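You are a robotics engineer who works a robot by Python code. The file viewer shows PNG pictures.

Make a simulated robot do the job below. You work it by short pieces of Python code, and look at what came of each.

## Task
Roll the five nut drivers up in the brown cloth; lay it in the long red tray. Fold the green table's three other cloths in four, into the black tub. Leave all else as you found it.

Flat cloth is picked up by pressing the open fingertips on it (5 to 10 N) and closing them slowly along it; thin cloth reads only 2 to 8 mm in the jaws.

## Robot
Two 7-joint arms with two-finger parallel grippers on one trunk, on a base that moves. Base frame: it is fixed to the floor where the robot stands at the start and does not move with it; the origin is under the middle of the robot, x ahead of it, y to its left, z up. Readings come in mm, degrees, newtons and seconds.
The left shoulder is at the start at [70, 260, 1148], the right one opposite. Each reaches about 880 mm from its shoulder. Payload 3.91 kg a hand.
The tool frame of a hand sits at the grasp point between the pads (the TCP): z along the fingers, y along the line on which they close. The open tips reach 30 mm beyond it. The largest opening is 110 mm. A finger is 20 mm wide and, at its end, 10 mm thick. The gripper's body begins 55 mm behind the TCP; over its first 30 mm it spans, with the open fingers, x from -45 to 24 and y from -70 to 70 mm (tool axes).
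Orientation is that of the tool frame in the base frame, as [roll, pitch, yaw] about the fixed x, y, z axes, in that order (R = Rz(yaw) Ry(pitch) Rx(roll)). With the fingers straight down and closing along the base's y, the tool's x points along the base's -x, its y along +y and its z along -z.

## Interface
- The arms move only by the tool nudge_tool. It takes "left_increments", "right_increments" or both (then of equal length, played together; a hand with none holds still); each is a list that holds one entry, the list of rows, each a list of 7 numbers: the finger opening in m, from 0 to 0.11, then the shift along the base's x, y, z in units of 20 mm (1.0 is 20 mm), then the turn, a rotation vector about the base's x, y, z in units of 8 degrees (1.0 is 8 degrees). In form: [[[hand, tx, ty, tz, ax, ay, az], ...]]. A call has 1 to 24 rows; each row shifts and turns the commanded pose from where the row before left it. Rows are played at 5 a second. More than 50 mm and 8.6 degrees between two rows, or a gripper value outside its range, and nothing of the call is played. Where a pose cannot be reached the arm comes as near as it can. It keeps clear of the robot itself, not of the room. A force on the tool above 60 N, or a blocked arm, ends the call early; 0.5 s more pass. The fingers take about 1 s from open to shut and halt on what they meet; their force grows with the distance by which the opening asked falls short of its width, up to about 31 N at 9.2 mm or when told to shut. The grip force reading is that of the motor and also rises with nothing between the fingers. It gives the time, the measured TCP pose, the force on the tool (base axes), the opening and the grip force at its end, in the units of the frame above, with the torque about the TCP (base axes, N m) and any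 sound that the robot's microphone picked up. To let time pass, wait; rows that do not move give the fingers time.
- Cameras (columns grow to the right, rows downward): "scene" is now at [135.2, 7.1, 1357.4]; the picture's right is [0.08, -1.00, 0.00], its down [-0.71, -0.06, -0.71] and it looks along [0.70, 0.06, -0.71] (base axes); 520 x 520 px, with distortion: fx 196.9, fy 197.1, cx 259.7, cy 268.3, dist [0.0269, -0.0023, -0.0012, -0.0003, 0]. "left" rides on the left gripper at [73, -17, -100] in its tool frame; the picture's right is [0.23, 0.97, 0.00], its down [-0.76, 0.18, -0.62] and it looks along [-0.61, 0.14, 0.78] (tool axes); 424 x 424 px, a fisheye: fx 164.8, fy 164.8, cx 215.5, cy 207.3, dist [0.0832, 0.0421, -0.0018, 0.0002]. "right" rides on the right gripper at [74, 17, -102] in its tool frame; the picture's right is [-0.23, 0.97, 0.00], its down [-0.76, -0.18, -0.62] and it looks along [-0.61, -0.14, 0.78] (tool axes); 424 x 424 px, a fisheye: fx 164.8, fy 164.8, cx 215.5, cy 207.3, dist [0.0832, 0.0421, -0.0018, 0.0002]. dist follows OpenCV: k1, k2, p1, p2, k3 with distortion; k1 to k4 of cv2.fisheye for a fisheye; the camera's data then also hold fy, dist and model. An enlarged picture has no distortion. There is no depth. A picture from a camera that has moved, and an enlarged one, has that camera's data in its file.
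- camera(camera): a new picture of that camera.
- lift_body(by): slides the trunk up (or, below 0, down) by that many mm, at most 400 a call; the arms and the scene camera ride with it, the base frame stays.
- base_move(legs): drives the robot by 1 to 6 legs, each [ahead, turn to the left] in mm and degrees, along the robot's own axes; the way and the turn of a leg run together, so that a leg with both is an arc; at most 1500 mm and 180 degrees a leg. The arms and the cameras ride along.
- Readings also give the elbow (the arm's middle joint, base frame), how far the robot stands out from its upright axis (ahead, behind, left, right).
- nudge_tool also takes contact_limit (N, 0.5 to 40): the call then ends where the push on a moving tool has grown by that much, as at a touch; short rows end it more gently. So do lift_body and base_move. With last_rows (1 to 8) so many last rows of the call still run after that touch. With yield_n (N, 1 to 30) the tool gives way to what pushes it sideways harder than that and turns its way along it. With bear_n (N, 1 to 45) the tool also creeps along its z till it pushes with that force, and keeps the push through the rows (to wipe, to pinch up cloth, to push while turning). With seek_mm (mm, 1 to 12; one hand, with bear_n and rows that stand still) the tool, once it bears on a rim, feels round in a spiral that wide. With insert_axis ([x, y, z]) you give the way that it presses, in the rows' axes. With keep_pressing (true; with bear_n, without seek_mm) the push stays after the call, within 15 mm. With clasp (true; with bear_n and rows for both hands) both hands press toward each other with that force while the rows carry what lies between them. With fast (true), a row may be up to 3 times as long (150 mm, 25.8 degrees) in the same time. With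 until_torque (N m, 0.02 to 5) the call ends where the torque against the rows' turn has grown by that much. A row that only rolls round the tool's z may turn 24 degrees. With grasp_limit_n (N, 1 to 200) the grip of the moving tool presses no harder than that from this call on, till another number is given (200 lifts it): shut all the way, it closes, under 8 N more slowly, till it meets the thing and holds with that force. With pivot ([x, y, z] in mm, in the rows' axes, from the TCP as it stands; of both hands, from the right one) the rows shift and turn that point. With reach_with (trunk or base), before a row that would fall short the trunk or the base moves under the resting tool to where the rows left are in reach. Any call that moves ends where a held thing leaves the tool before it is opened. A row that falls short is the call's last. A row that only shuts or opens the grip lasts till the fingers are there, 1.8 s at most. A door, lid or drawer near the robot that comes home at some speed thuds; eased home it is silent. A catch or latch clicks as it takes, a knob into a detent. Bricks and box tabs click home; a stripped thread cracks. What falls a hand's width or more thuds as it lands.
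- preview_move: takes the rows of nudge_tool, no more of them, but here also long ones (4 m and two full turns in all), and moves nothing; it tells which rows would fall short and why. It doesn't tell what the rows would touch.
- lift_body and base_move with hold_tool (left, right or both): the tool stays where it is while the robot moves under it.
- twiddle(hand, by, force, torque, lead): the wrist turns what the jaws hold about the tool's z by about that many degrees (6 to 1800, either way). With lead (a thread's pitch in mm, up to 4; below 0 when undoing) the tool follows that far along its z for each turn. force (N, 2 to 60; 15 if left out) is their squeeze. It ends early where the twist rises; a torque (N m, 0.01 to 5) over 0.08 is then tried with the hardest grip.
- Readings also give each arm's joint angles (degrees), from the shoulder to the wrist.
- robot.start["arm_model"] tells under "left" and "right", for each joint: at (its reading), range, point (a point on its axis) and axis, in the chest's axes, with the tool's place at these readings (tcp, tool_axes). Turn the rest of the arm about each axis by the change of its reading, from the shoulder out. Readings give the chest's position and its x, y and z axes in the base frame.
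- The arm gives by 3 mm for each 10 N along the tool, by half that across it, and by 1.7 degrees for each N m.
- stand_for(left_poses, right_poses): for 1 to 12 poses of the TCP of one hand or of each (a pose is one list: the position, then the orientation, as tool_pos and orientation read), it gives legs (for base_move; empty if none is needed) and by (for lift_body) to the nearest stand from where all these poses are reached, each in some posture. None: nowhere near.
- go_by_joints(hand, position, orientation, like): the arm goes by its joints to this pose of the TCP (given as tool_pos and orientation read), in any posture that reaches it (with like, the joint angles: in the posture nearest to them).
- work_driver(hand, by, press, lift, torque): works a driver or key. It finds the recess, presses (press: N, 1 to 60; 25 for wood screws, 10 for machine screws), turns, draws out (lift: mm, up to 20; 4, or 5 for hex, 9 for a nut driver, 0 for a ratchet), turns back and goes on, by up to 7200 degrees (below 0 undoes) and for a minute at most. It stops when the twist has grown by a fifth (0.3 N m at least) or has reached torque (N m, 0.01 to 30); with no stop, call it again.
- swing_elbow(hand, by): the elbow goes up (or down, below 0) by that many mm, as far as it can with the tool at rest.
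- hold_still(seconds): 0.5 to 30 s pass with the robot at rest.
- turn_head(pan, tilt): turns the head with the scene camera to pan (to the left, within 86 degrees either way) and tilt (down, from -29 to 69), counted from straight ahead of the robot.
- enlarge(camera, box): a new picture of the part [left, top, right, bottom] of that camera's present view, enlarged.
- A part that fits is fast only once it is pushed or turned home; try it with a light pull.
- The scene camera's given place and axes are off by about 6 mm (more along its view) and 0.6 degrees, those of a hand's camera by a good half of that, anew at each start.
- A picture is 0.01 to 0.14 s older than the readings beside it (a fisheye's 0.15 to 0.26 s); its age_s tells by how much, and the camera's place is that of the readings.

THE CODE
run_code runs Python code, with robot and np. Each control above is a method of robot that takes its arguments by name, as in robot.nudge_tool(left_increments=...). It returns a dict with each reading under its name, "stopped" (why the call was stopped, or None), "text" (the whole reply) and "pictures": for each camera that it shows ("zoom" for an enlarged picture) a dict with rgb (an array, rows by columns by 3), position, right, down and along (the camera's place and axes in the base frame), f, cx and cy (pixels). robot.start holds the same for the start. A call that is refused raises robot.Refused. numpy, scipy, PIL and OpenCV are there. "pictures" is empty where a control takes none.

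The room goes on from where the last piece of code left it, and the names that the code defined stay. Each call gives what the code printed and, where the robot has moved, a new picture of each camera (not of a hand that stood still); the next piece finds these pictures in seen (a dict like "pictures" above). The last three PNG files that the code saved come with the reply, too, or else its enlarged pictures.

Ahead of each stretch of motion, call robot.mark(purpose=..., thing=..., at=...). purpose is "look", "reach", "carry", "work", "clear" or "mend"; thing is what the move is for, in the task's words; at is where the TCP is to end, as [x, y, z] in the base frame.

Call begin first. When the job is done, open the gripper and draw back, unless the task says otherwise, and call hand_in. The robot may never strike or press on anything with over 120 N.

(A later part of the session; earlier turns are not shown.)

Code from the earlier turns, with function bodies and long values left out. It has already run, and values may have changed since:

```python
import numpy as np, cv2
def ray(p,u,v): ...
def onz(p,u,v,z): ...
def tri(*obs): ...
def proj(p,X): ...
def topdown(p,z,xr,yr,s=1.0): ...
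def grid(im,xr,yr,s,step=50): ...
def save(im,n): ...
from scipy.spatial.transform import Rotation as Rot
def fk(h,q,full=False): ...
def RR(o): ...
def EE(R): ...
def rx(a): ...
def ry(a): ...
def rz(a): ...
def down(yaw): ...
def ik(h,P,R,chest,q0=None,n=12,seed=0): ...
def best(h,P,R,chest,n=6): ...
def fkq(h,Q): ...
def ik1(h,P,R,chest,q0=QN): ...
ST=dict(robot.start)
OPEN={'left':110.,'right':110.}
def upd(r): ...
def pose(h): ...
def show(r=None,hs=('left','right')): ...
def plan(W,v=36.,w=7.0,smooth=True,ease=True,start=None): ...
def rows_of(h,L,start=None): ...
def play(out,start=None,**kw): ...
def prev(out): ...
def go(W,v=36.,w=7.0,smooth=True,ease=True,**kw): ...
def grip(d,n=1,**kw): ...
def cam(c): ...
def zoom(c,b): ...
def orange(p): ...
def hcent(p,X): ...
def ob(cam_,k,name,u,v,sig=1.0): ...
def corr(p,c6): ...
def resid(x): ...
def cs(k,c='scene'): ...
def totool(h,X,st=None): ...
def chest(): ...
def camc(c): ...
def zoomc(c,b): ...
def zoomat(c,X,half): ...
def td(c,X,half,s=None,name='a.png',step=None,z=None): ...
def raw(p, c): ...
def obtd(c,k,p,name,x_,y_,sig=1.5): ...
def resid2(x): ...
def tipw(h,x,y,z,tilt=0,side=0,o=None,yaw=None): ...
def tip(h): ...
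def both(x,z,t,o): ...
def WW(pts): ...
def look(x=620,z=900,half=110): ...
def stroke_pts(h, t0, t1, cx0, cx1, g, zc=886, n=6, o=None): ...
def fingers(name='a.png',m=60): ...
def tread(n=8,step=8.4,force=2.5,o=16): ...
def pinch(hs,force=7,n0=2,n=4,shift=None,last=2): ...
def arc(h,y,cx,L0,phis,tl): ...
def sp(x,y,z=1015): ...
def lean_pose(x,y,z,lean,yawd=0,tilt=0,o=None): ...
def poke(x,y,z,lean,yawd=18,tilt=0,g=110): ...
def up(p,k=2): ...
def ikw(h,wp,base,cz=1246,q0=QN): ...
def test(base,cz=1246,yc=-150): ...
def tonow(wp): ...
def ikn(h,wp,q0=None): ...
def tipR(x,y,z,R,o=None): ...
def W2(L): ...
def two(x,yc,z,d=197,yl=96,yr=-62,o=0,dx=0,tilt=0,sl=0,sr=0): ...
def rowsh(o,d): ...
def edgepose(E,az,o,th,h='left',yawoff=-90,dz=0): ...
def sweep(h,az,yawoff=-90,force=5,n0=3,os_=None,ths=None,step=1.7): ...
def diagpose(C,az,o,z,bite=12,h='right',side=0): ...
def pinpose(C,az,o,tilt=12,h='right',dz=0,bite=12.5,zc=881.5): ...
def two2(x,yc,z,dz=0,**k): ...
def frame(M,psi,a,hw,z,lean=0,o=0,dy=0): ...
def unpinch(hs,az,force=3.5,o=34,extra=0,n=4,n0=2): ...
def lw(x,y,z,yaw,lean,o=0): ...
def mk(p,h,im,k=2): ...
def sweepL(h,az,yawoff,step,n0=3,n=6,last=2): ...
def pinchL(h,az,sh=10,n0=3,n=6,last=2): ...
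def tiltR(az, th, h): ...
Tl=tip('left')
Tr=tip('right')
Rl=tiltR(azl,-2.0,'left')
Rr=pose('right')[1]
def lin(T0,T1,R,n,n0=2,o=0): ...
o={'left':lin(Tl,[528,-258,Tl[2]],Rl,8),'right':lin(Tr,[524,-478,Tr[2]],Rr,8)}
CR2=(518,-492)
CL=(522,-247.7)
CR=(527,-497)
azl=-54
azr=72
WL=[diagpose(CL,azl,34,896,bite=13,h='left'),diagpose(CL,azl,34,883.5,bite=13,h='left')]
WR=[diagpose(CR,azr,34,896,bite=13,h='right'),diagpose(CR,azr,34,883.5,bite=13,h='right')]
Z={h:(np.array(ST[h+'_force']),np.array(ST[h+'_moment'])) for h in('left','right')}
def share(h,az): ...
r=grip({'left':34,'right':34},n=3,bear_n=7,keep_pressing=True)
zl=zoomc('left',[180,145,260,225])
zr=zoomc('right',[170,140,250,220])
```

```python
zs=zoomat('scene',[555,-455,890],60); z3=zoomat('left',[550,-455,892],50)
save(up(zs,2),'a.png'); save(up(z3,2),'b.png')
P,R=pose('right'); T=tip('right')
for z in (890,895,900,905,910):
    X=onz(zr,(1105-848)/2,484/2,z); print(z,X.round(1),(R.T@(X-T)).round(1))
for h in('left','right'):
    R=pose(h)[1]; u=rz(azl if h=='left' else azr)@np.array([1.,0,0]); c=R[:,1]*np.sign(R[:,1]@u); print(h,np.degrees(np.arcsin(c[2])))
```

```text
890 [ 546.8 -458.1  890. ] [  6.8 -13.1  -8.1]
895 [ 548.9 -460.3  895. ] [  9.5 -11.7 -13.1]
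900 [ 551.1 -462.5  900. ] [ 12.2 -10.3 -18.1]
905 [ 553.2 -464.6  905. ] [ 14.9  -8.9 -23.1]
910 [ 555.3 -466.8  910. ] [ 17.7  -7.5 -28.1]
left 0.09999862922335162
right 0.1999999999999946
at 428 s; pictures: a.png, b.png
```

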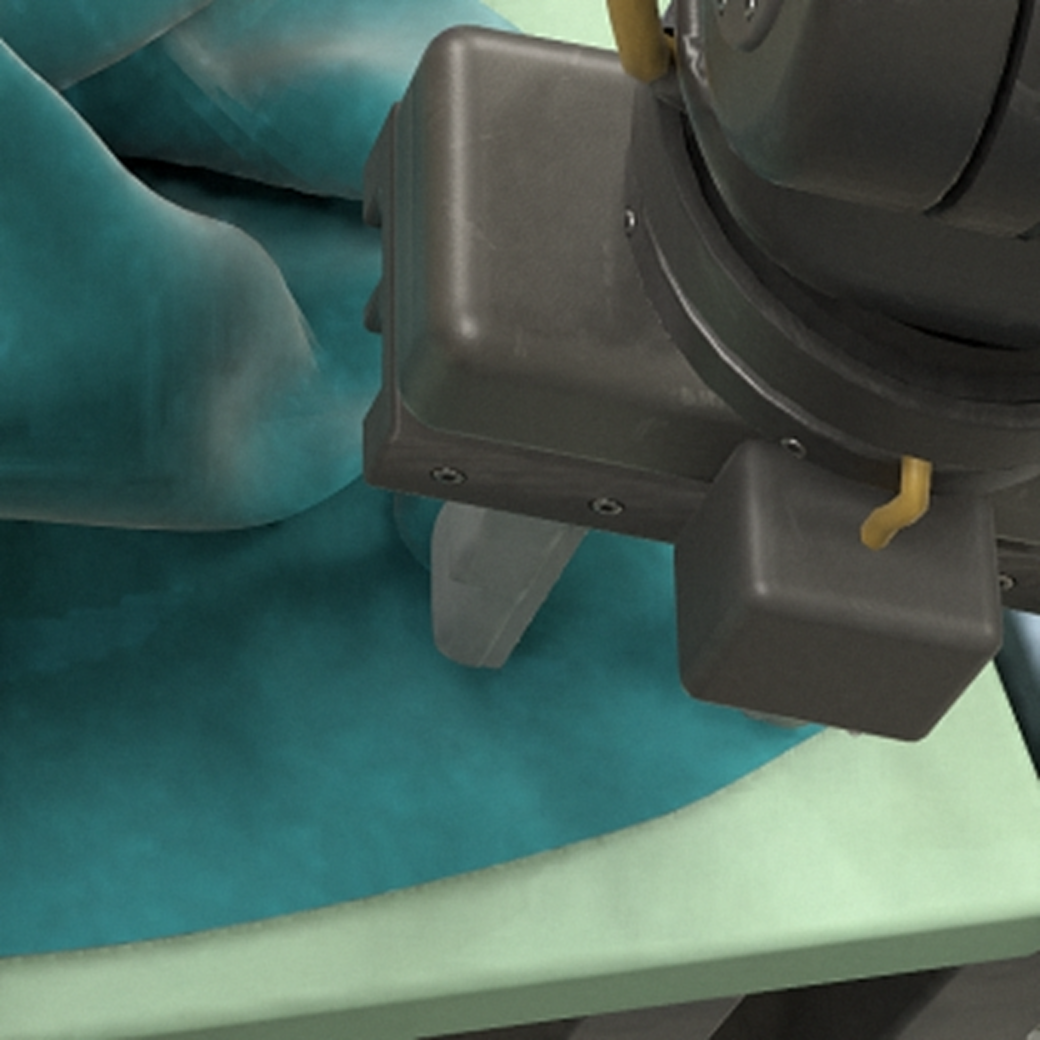

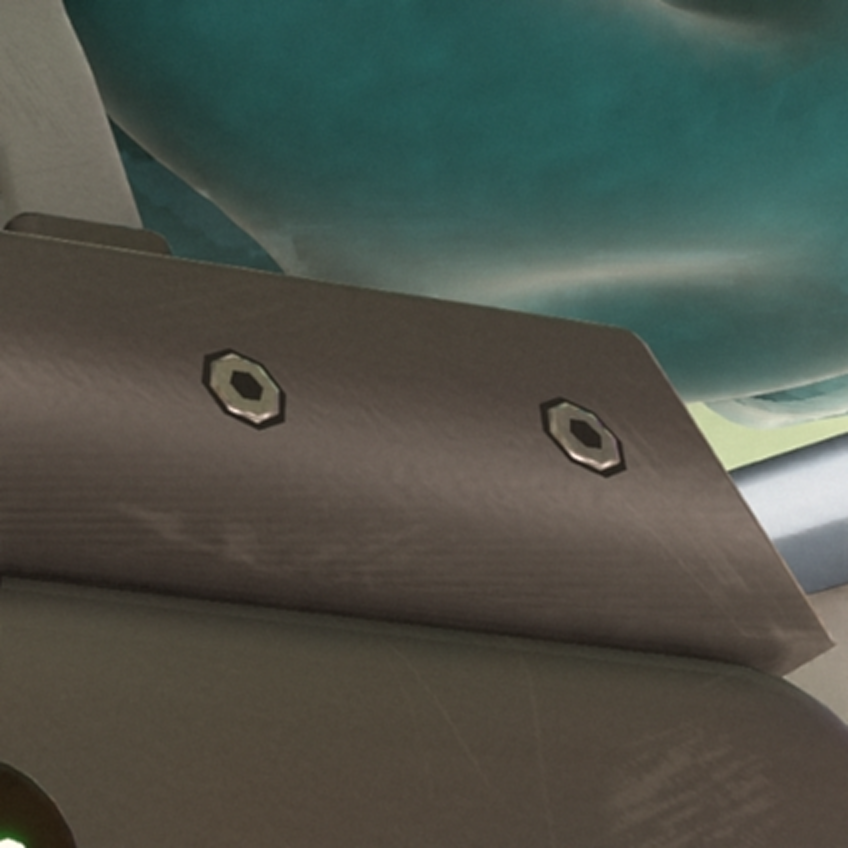

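```python
def trim(d,azs,force=7):
    o={}
    for h,dt in d.items():
        R=pose(h)[1]; w=rz(azs[h])@np.array([0,1.,0]); R2=Rot.from_rotvec(-np.radians(dt)*w).as_matrix()@R
        o[h]=[tipR(*tip(h),R2,OPEN[h])]*3
    return play(o,bear_n=force,keep_pressing=True)
AZ={'left':azl,'right':azr}
r=trim({'left':-0.3,'right':0.6},AZ)
def tl(h):
    R=pose(h)[1]; u=rz(AZ[h])@np.array([1.,0,0]); c=R[:,1]*np.sign(R[:,1]@u); return round(float(np.degrees(np.arcsin(c[2]))),2)
for h in AZ: print(h,share(h,AZ[h]),tl(h),tip(h))
```

```text
left (-2.6, array([0. , 0.7, 6.1])) -0.2 [ 539.9 -272.3  881.7]
right (-6.1, array([-0.1, -0.6,  5.4])) 0.7 [ 536.2 -468.5  881.9]
at 429 s; pictures: scene
```

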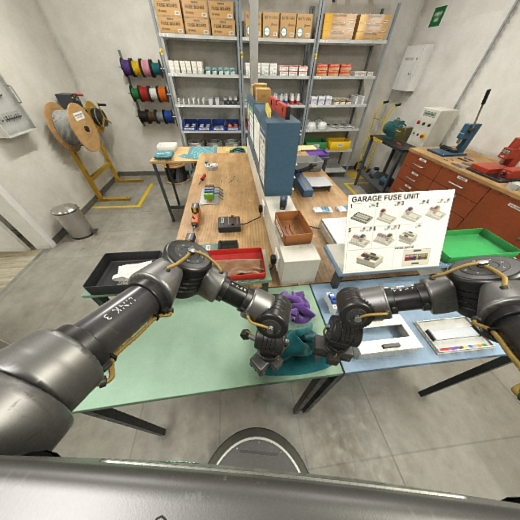

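```python
o={'left':pinchL('left',azl,13,n0=1),'right':pinchL('right',azr,11,n0=1)}
r=play(o,bear_n=7); show(r,['left','right']); print(tip('left'),tip('right'))
fingers('a.png',45)
```

```text
left pos [546.8, -283.0, 911.7] ori [-179.7, -0.1, 36.1] F [-1.9, 1.1, 8.2] gap 2.4 grip 31.4 q [76, -6, -116, 93, -65, -14, 57]
  right pos [539.2, -459.1, 911.9] ori [-179.2, 0.1, -18.1] F [0.6, -1.5, 7.2] gap 0.0 grip 12.9 q [78, 25, -119, 109, -59, -20, -2]
  | left joints allow a turn about the tool's z of: [240.0, -120.0]
  | right joints allow a turn about the tool's z of: [180.0, -170.0]
[ 546.7 -282.8  881.7] [ 539.3 -458.7  881.9]
at 431 s; pictures: scene, right, left, a.png
```

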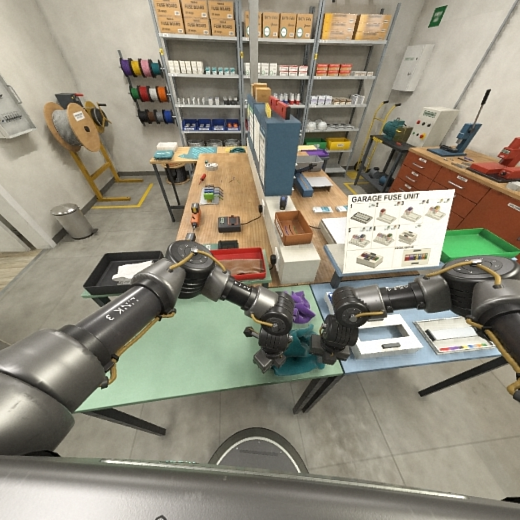

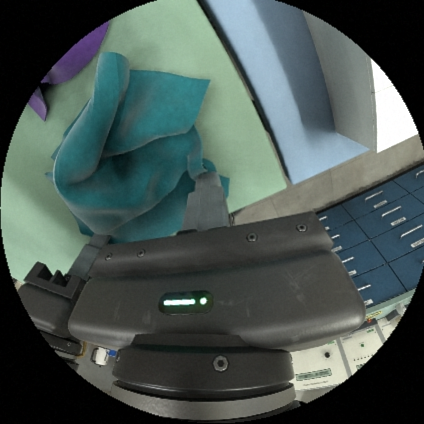

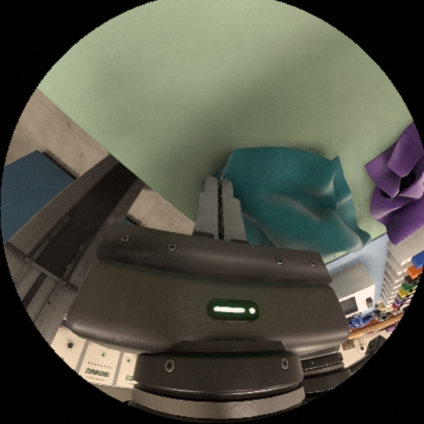

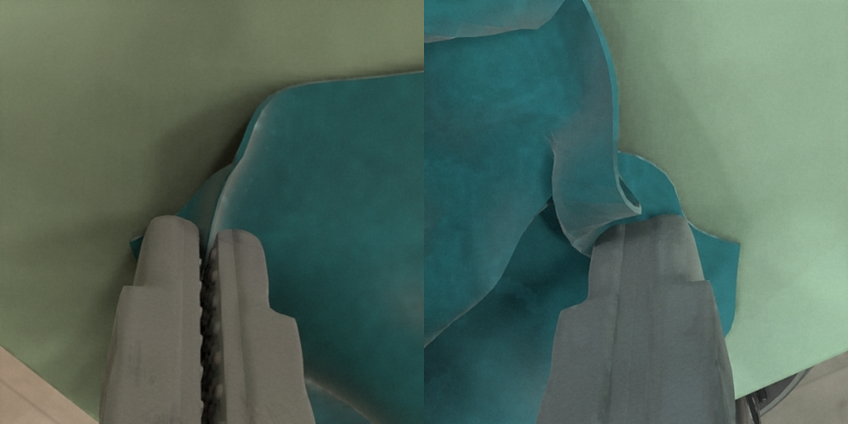

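```python
Tl=tip('left'); Tr=tip('right')
n=13; s=np.r_[0,(1-np.cos(np.pi*(np.arange(n)+1)/n))/2]
LL=[];LR=[]
for a in s:
    pr_=Tr[:2]+(np.array([522,-325])-Tr[:2])*a; ang=88+(43-88)*a; d=176+(192-176)*a
    pl_=pr_+d*np.array([np.cos(np.radians(ang)),np.sin(np.radians(ang))])
    if a==0: off=Tl[:2]-pl_
    pl_=pl_+off*(1-a)
    LL.append(tipR(pl_[0],pl_[1],Tl[2],down(36+(-2-36)*a),0)); LR.append(tipR(pr_[0],pr_[1],Tr[2],down(-18+(-88+18)*a),0))
o={'left':LL,'right':LR}; print(np.abs(np.array(rows_of('left',LL))).max(0),np.abs(np.array(rows_of('right',LR))).max(0)); print(prev(o))
```

```text
[0.  0.7 0.6 0.  0.  0.  0.6] [0.  0.1 0.8 0.  0.1 0.  1.1]
every row is in reach
at 431 s; pictures: scene
```

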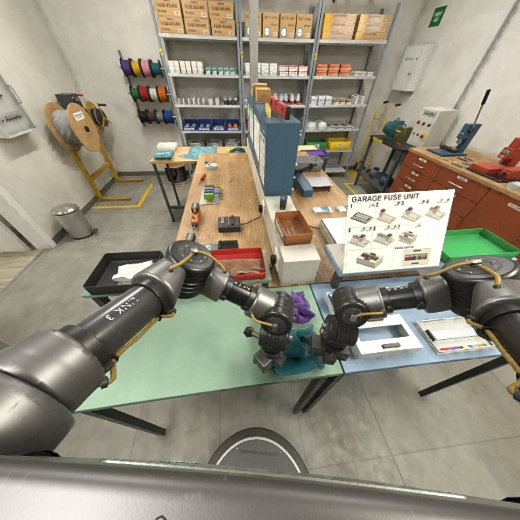

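```python
n=14; s=np.r_[0,(1-np.cos(np.pi*(np.arange(n)+1)/n))/2]
LL=[];LR=[]
for a in s:
    pr_=Tr[:2]+(np.array([522,-325])-Tr[:2])*a; ang=88+(43-88)*a; d=176+(192-176)*a
    pl_=pr_+d*np.array([np.cos(np.radians(ang)),np.sin(np.radians(ang))])
    if a==0: off=Tl[:2]-pl_
    pl_=pl_+off*(1-a)
    LL.append(tipR(pl_[0],pl_[1],Tl[2],down(36+(-2-36)*a),0)); LR.append(tipR(pr_[0],pr_[1],Tr[2],down(-18+(-86+18)*a),0))
o={'left':LL,'right':LR}
robot.mark(purpose='mend',thing='teal cloth',at=[522,-325,912])
r=play(o,bear_n=4); show(r,['left','right']); print(tip('left'),tip('right'))
fingers('a.png',70)
td('scene',[620,-340,882],190,name='b.png')
```

```text
left pos [662.8, -193.8, 911.9] ori [179.7, 0.2, -1.7] F [-1.8, -0.4, 3.7] gap 2.4 grip 30.8 q [83, 7, -124, 89, -54, -6, 2]
  right pos [522.7, -324.8, 911.6] ori [-179.9, -0.1, -85.9] F [0.5, -0.6, 6.3] gap 0.0 grip 13.1 q [70, 7, -109, 105, -74, -24, 82]
  | left joints allow a turn about the tool's z of: [180.0, -180.0]
  | right joints allow a turn about the tool's z of: [90.0, -260.0]
[ 662.7 -194.   881.9] [ 522.8 -324.8  881.6]
at 435 s; pictures: scene, right, left, a.png, b.png
```

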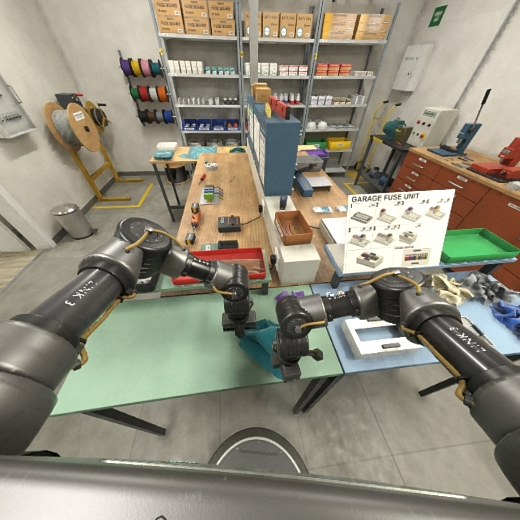

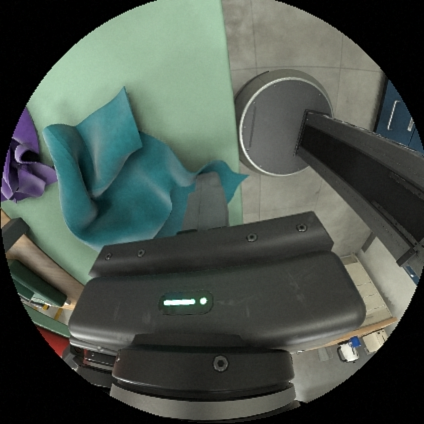

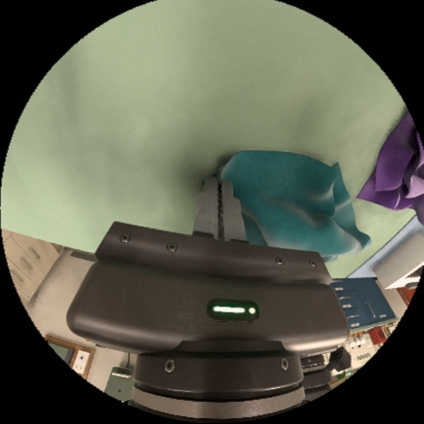

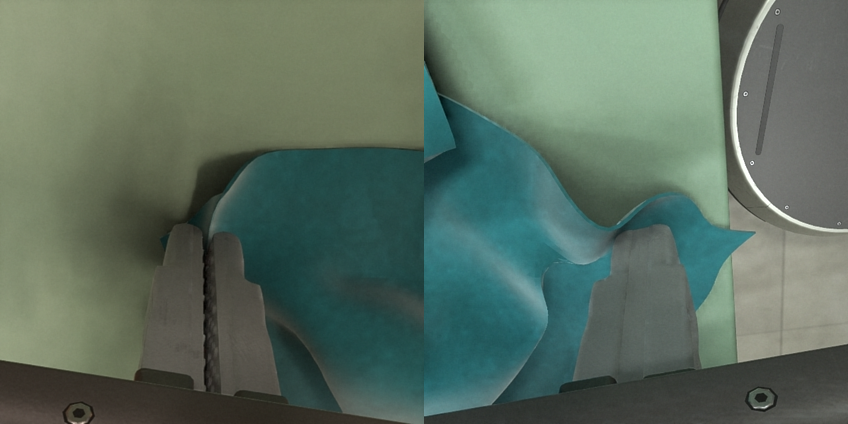

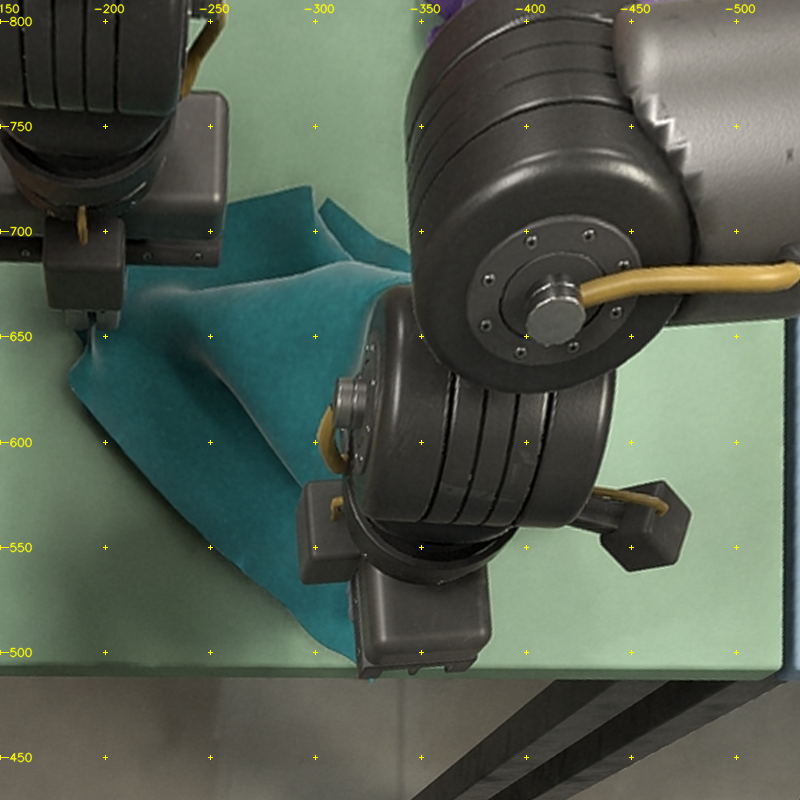

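```python
Tl=tip('left'); Tr=tip('right')
o={'left':lin(Tl,Tl+[34,36,0],pose('left')[1],5,n0=1),'right':lin(Tr,Tr+[32,32,0],pose('right')[1],5,n0=1)}
robot.mark(purpose='mend',thing='teal cloth',at=[555,-293,935])
r=play(o,bear_n=5); show(r,['left','right'])
Tr=tip('right')
r=go({'right':[tipR(*(Tr+[0,0,10]),pose('right')[1],6),tipR(*(Tr+[-6,0,26]),down(-88),42)]},v=[8,12]); show(r,['right'])
td('right',[550,-300,882],60,name='a.png',step=10)
td('scene',[620,-300,882],150,name='b.png')
```

```text
left pos [695.6, -159.2, 911.8] ori [179.9, 0.1, -2.2] F [-2.2, -1.4, 6.0] gap 2.4 grip 31.3 q [83, 11, -125, 87, -52, -4, -4]
  right pos [553.8, -292.5, 911.7] ori [-179.9, -0.1, -85.8] F [0.1, 0.2, 2.9] gap 0.0 grip 12.8 q [70, 2, -107, 96, -74, -21, 78]
  | left joints allow a turn about the tool's z of: [170.0, -190.0]
  | right joints allow a turn about the tool's z of: [90.0, -260.0]
  right pos [548.6, -292.3, 936.5] ori [179.9, 0.1, -88.2] F [0.3, 0.4, -0.1] gap 41.8 grip 0.0 q [77, 0, -112, 101, -70, -16, 87]
  | right joints allow a turn about the tool's z of: [90.0, -270.0]
at 438 s; pictures: scene, right, left, a.png, b.png
```

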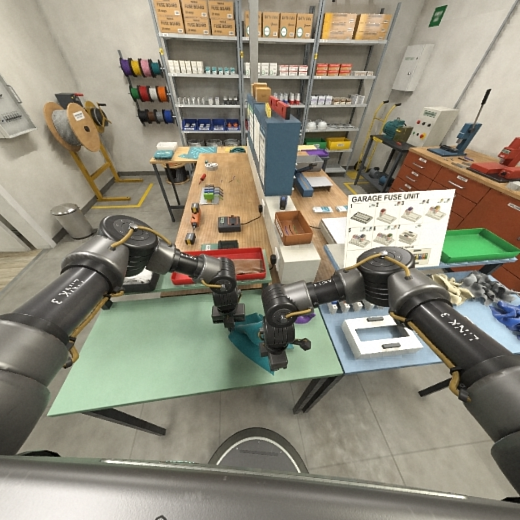

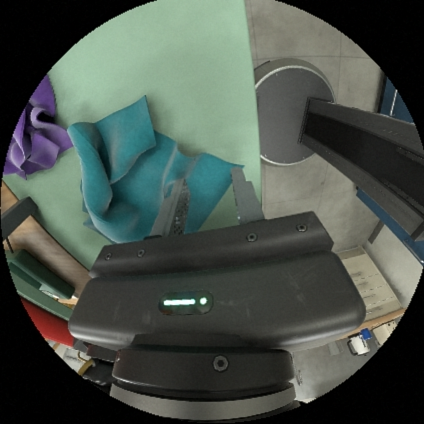

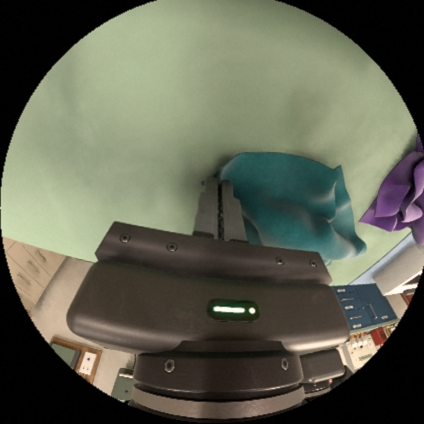

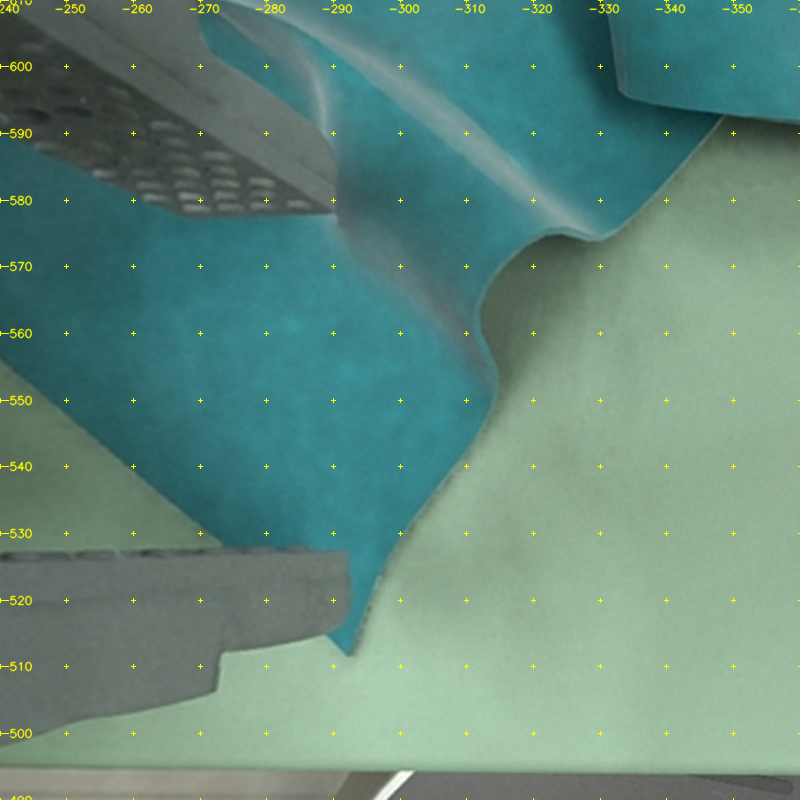

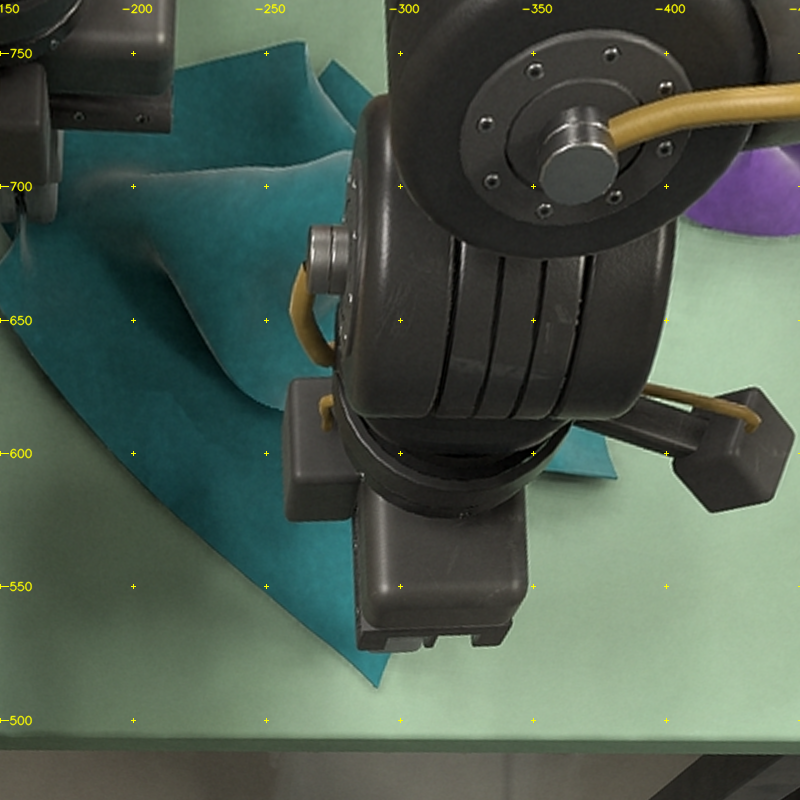

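```python
CR=(512.2,-292); azr=16; AZ['right']=azr
WR=[diagpose(CR,azr,37,897,bite=13,h='right'),diagpose(CR,azr,37,883.5,bite=13,h='right')]
robot.mark(purpose='reach',thing='teal cloth',at=[float(a) for a in WR[-1][0]])
r=go({'right':WR},v=[12,8]); show(r,['right'])
Z['right']=(np.array(ST['right_force']),np.array(ST['right_moment']))
r=grip({'right':37},n=3,bear_n=8,keep_pressing=True); show(r,['right'])
print(share('right',azr),tl('right'),tip('right'))
zr=zoomc('right',[165,135,255,225])
save(mk(zr,'right',up(zr,2)),'a.png')
```

```text
right pos [542.3, -283.3, 913.3] ori [179.8, 0.1, -74.0] F [0.3, 0.4, 0.2] gap 35.8 grip 0.0 q [75, -1, -115, 98, -67, -18, 72]
  | right joints allow a turn about the tool's z of: [100.0, -260.0]
  right pos [542.6, -283.3, 911.5] ori [179.9, 0.0, -73.9] F [1.1, -0.6, 7.9] gap 35.8 grip 0.0 q [75, -1, -115, 98, -67, -18, 71]
  | right joints allow a turn about the tool's z of: [100.0, -250.0]
(0.0, array([ 0.8, -1. ,  7.7])) -0.1 [ 542.5 -283.3  881.5]
at 440 s; pictures: scene, right, a.png
```

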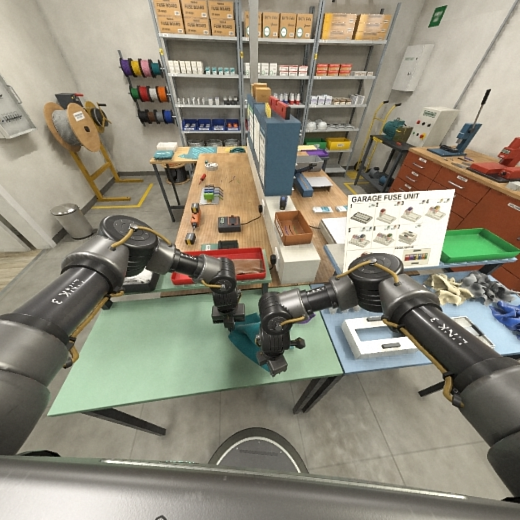

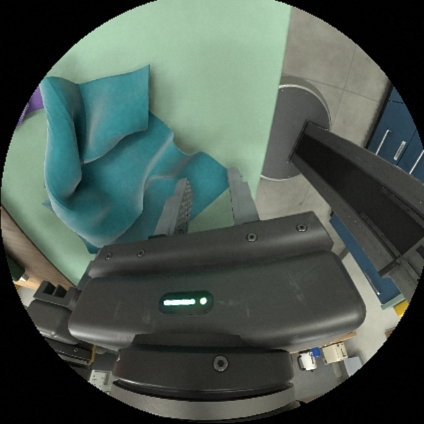

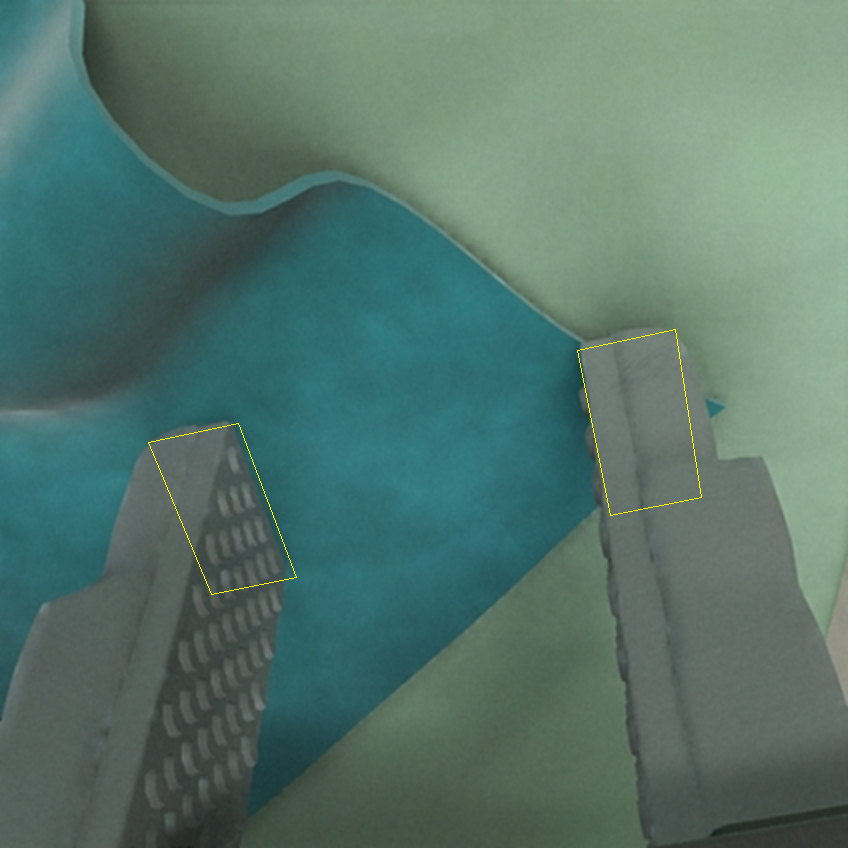

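```python
o={'right':pinchL('right',azr,8,n0=1,n=9)}
r=play(o,bear_n=8); show(r,['left','right']); print(tip('left'),tip('right'))
fingers('a.png',45)
```

```text
left pos [696.2, -158.6, 911.8] ori [180.0, 0.0, -2.2] F [-0.7, -0.6, 5.5] gap 2.4 grip 31.1 q [83, 11, -126, 87, -52, -4, -4]
  right pos [549.6, -281.6, 911.6] ori [179.7, 0.2, -73.7] F [-0.9, -0.2, 8.1] gap 0.0 grip 24.3 q [75, -1, -114, 96, -67, -17, 70]
  | right joints allow a turn about the tool's z of: [100.0, -250.0]
[ 696.2 -158.6  881.8] [ 549.4 -281.5  881.6]
at 449 s; pictures: scene, right, a.png
```

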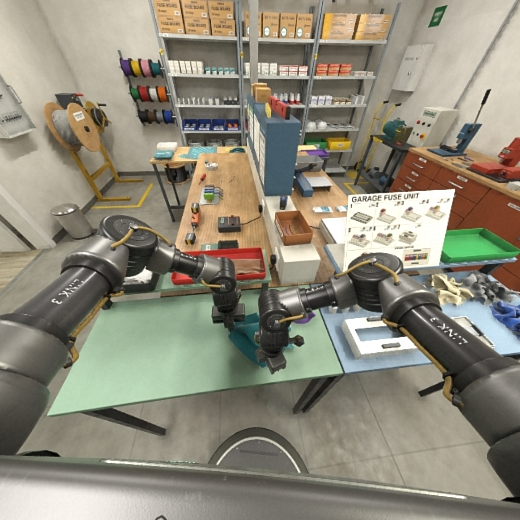

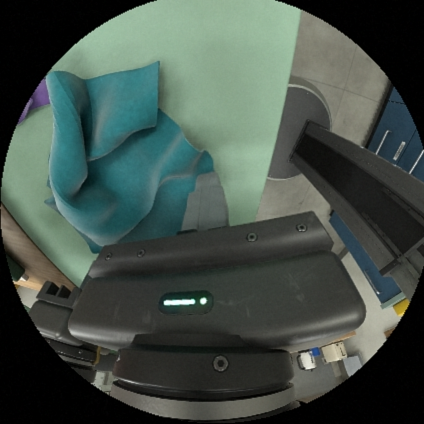

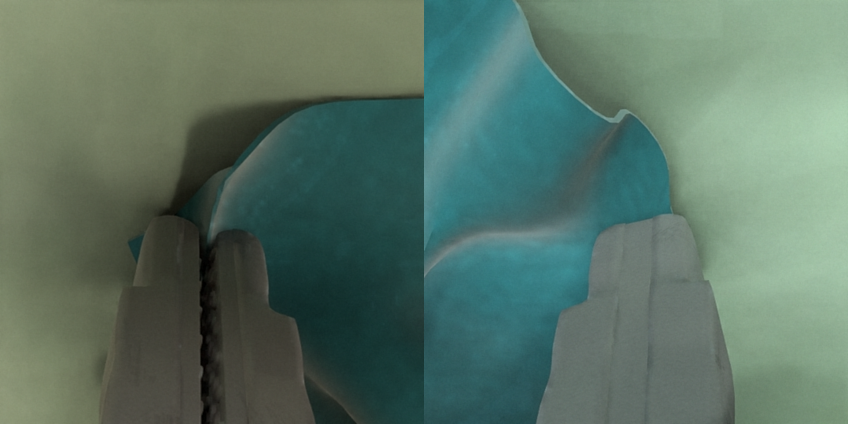

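```python
Tr=tip('right'); azr=20; AZ['right']=azr
robot.mark(purpose='mend',thing='teal cloth',at=[552,-278,932])
r=go({'right':[tipR(*(Tr+[0,0,10]),pose('right')[1],8),diagpose((515,-291),azr,52,903,bite=14,h='right')]},v=[8,10]); show(r,['right'])
td('right',[555,-285,882],60,name='a.png',step=10)
zr=zoomc('right',[150,115,270,235]); save(up(zr,2),'b.png')
td('scene',[560,-270,882],80,name='c.png')
```

```text
right pos [554.0, -277.6, 931.1] ori [-179.8, 0.0, -70.2] F [0.3, 0.3, -0.2] gap 51.8 grip 0.0 q [77, -1, -113, 98, -68, -16, 69]
  | right joints allow a turn about the tool's z of: [100.0, -250.0]
at 450 s; pictures: scene, right, a.png, b.png, c.png
```

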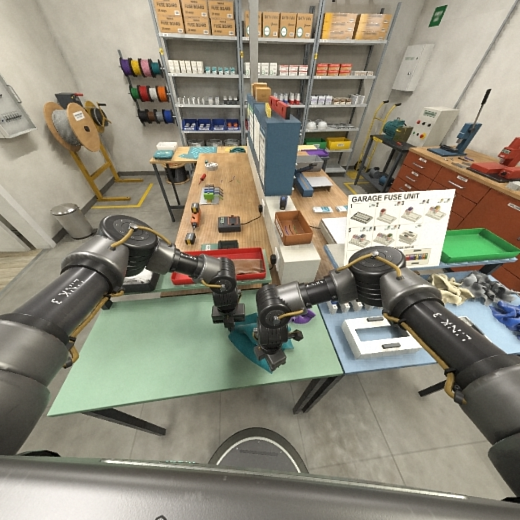

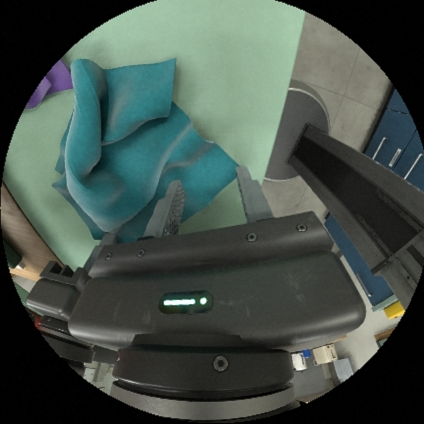

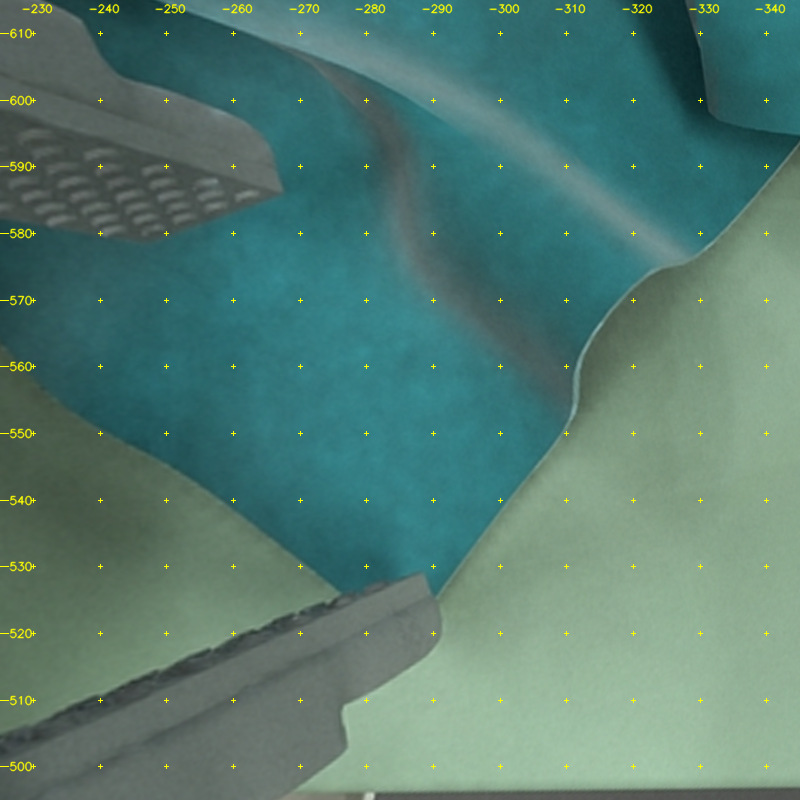

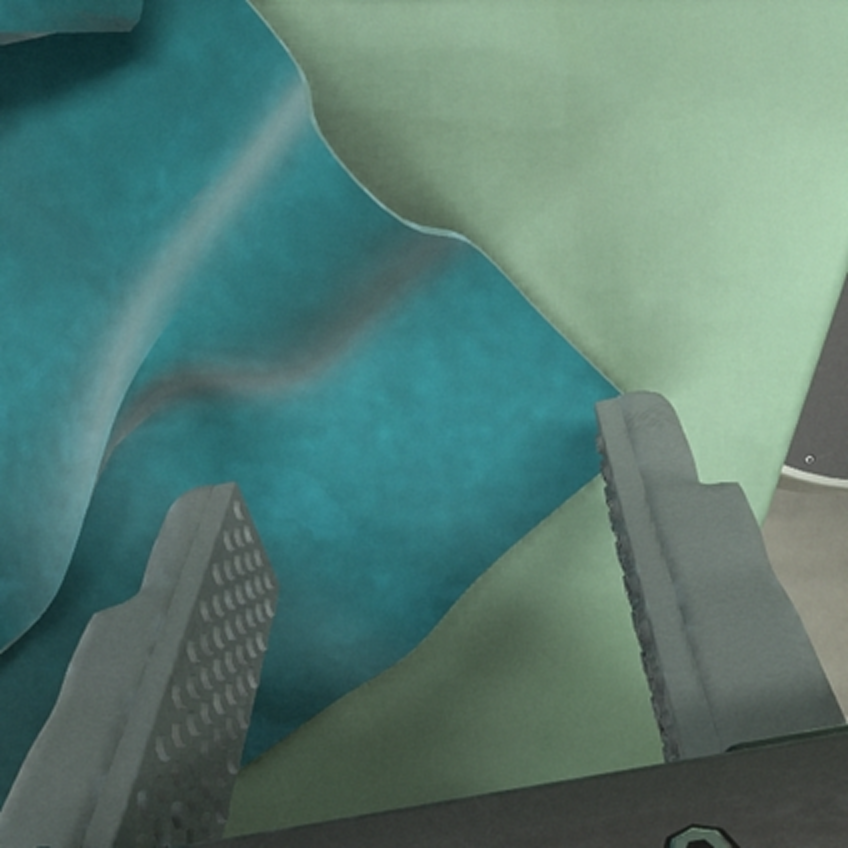

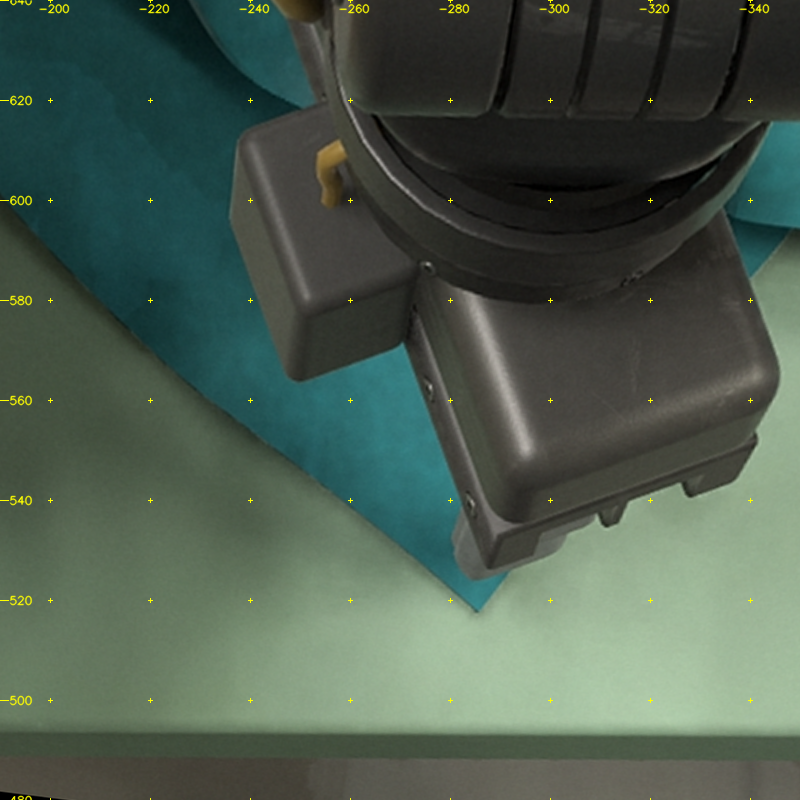

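```python
CR=(518,-285.5); azr=15; AZ['right']=azr
WR=[diagpose(CR,azr,52,893,bite=14,h='right'),diagpose(CR,azr,52,883.5,bite=14,h='right')]
robot.mark(purpose='reach',thing='teal cloth',at=[float(a) for a in WR[-1][0]])
r=go({'right':WR},v=[10,8]); show(r,['right'])
Z['right']=(np.array(ST['right_force']),np.array(ST['right_moment']))
r=grip({'right':52},n=3,bear_n=9,keep_pressing=True); show(r,['right'])
print(share('right',azr),tl('right'),tip('right'))
zr=zoomc('right',[155,125,265,235])
save(mk(zr,'right',up(zr,2)),'a.png')
```

```text
right pos [556.1, -274.5, 913.0] ori [-179.8, 0.0, -75.0] F [0.3, 0.1, 0.2] gap 51.8 grip 0.1 q [75, -2, -114, 95, -67, -17, 71]
  | right joints allow a turn about the tool's z of: [100.0, -260.0]
  right pos [556.2, -274.5, 911.5] ori [-180.0, 0.0, -75.0] F [1.2, -0.6, 10.7] gap 51.6 grip 0.1 q [74, -2, -114, 94, -67, -17, 70]
  | right joints allow a turn about the tool's z of: [100.0, -260.0]
(-23.5, array([ 0.9, -0.7, 10.5])) 0.0 [ 556.2 -274.5  881.5]
at 452 s; pictures: scene, right, a.png
```

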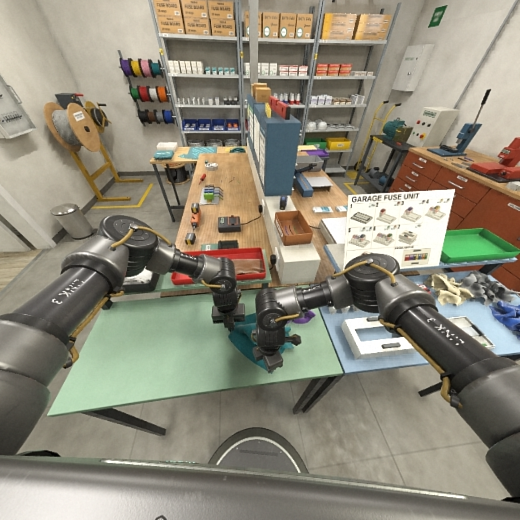

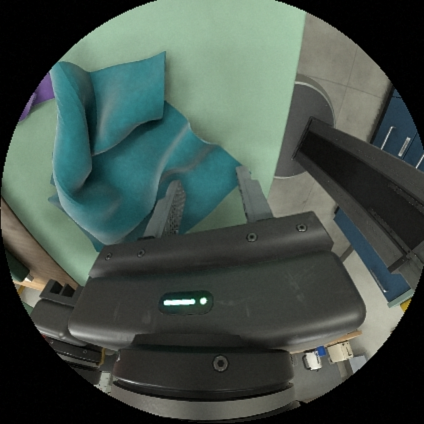

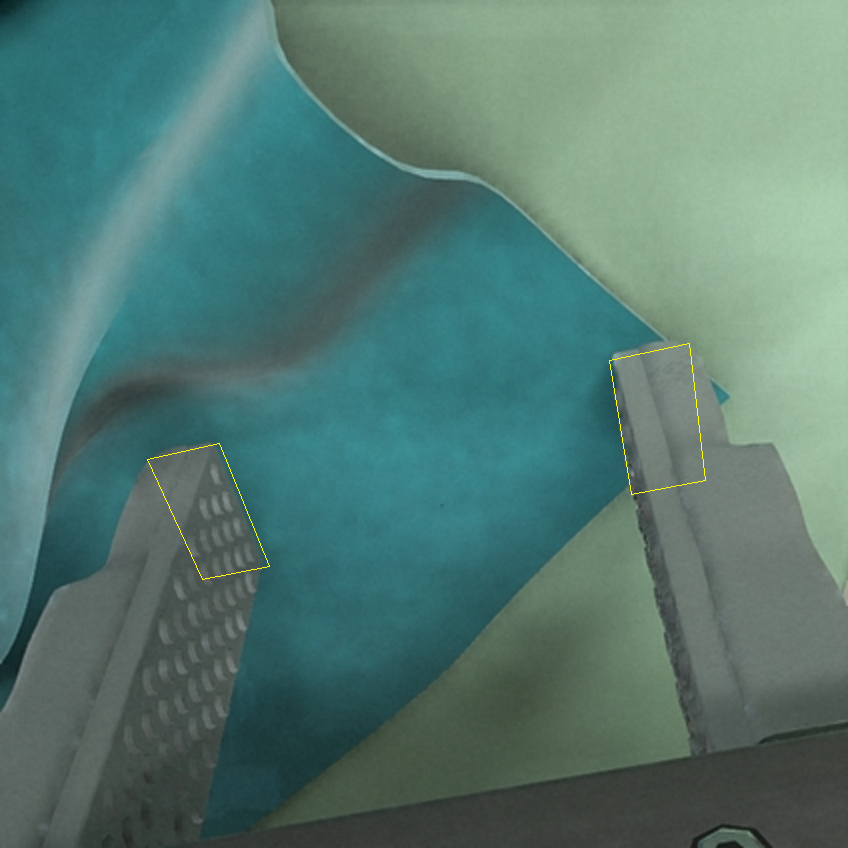

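```python
r=trim({'right':-0.5},AZ,force=9)
print(share('right',azr),tl('right'),tip('right'))
```

```text
(10.0, array([-0.5, -1. ,  7.8])) -0.3 [ 556.2 -274.5  881.5]
at 453 s; pictures: scene
```

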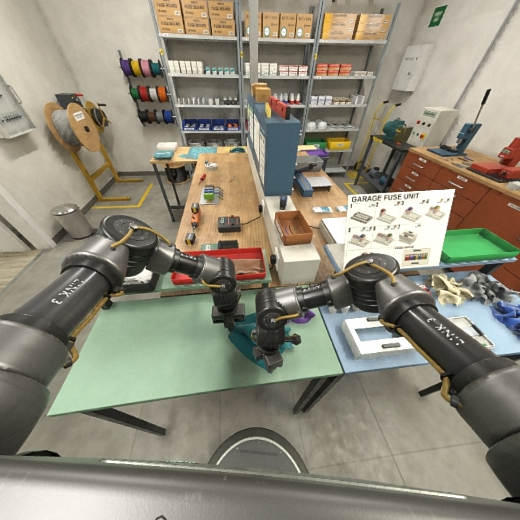

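```python
o={'right':pinchL('right',azr,14,n0=0,n=7)}
r=play(o,bear_n=9); show(r,['left','right']); print(tip('left'),tip('right'))
fingers('a.png',55)
```

```text
left pos [696.1, -158.6, 911.8] ori [180.0, -0.1, -2.2] F [-0.8, -0.7, 6.3] gap 2.4 grip 30.5 q [83, 11, -126, 87, -52, -4, -4]
  right pos [569.0, -270.7, 911.5] ori [179.7, 0.1, -74.8] F [-0.8, 1.2, 6.8] gap 2.4 grip 20.5 q [75, -3, -113, 91, -67, -15, 68]
  | right joints allow a turn about the tool's z of: [110.0, -250.0]
[ 696.2 -158.6  881.8] [ 568.8 -270.7  881.5]
at 455 s; pictures: scene, right, a.png
```

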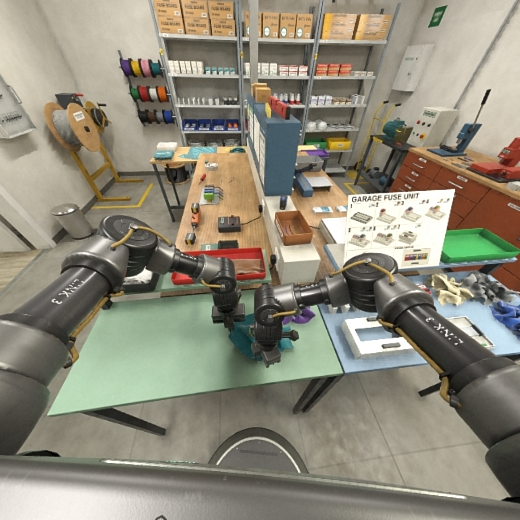

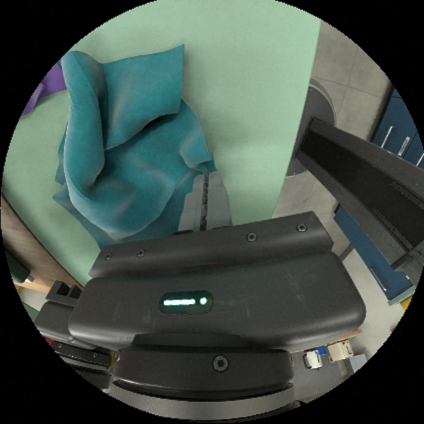

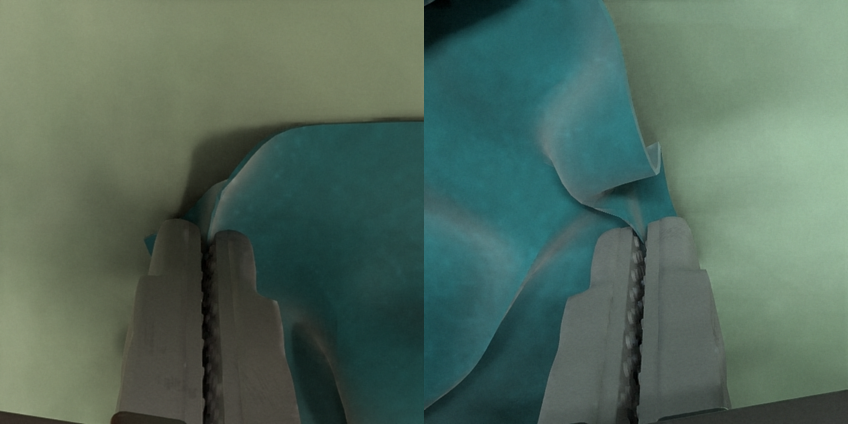

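```python
def pair(M,ang,d,z,yl,yr,sl=0,sr=0):
    e=np.array([np.cos(np.radians(ang)),np.sin(np.radians(ang))]); out=[]
    for sg,yw,s_ in((1,yl,sl),(-1,yr,sr)):
        P=np.array(M)+sg*d/2*e; R=rz(ang-90)@rx(-sg*s_)@down(yw-(ang-90)); out.append(tipR(P[0],P[1],z,R,0))
    return tuple(out)
L=[pair((632,-213),44,174,912,2,-75),pair((626,-198),62,186,1010,28,-70,6,6),two(612,-172,1135,d=192,yl=62,yr=-62,sl=14,sr=15)]
o=plan(W2(L),v=[14,26,28]); print(len(o['left']),prev(o))
robot.mark(purpose='carry',thing='teal cloth',at=[612,-76,1164])
r=play(o); show(r,['left','right'])
zs=zoomat('scene',[612,-172,1020],170); save(up(zs,2),'a.png')
fingers('b.png',110)
```

```text
13 every row is in reach
  left pos [613.0, -71.6, 1163.2] ori [172.6, 13.2, 61.2] F [-0.4, -11.4, 0.4] gap 2.4 grip 30.4 q [108, 44, -106, 136, -63, 3, 76]
  right pos [612.8, -273.2, 1161.4] ori [-172.6, 13.8, -61.0] F [-0.1, 11.2, -0.1] gap 2.4 grip 20.7 q [100, 10, -96, 109, -67, 8, 61]
  | left joints allow a turn about the tool's z of: [240.0, -90.0]
  | right joints allow a turn about the tool's z of: [110.0, -240.0]
at 459 s; pictures: scene, right, left, a.png, b.png
```

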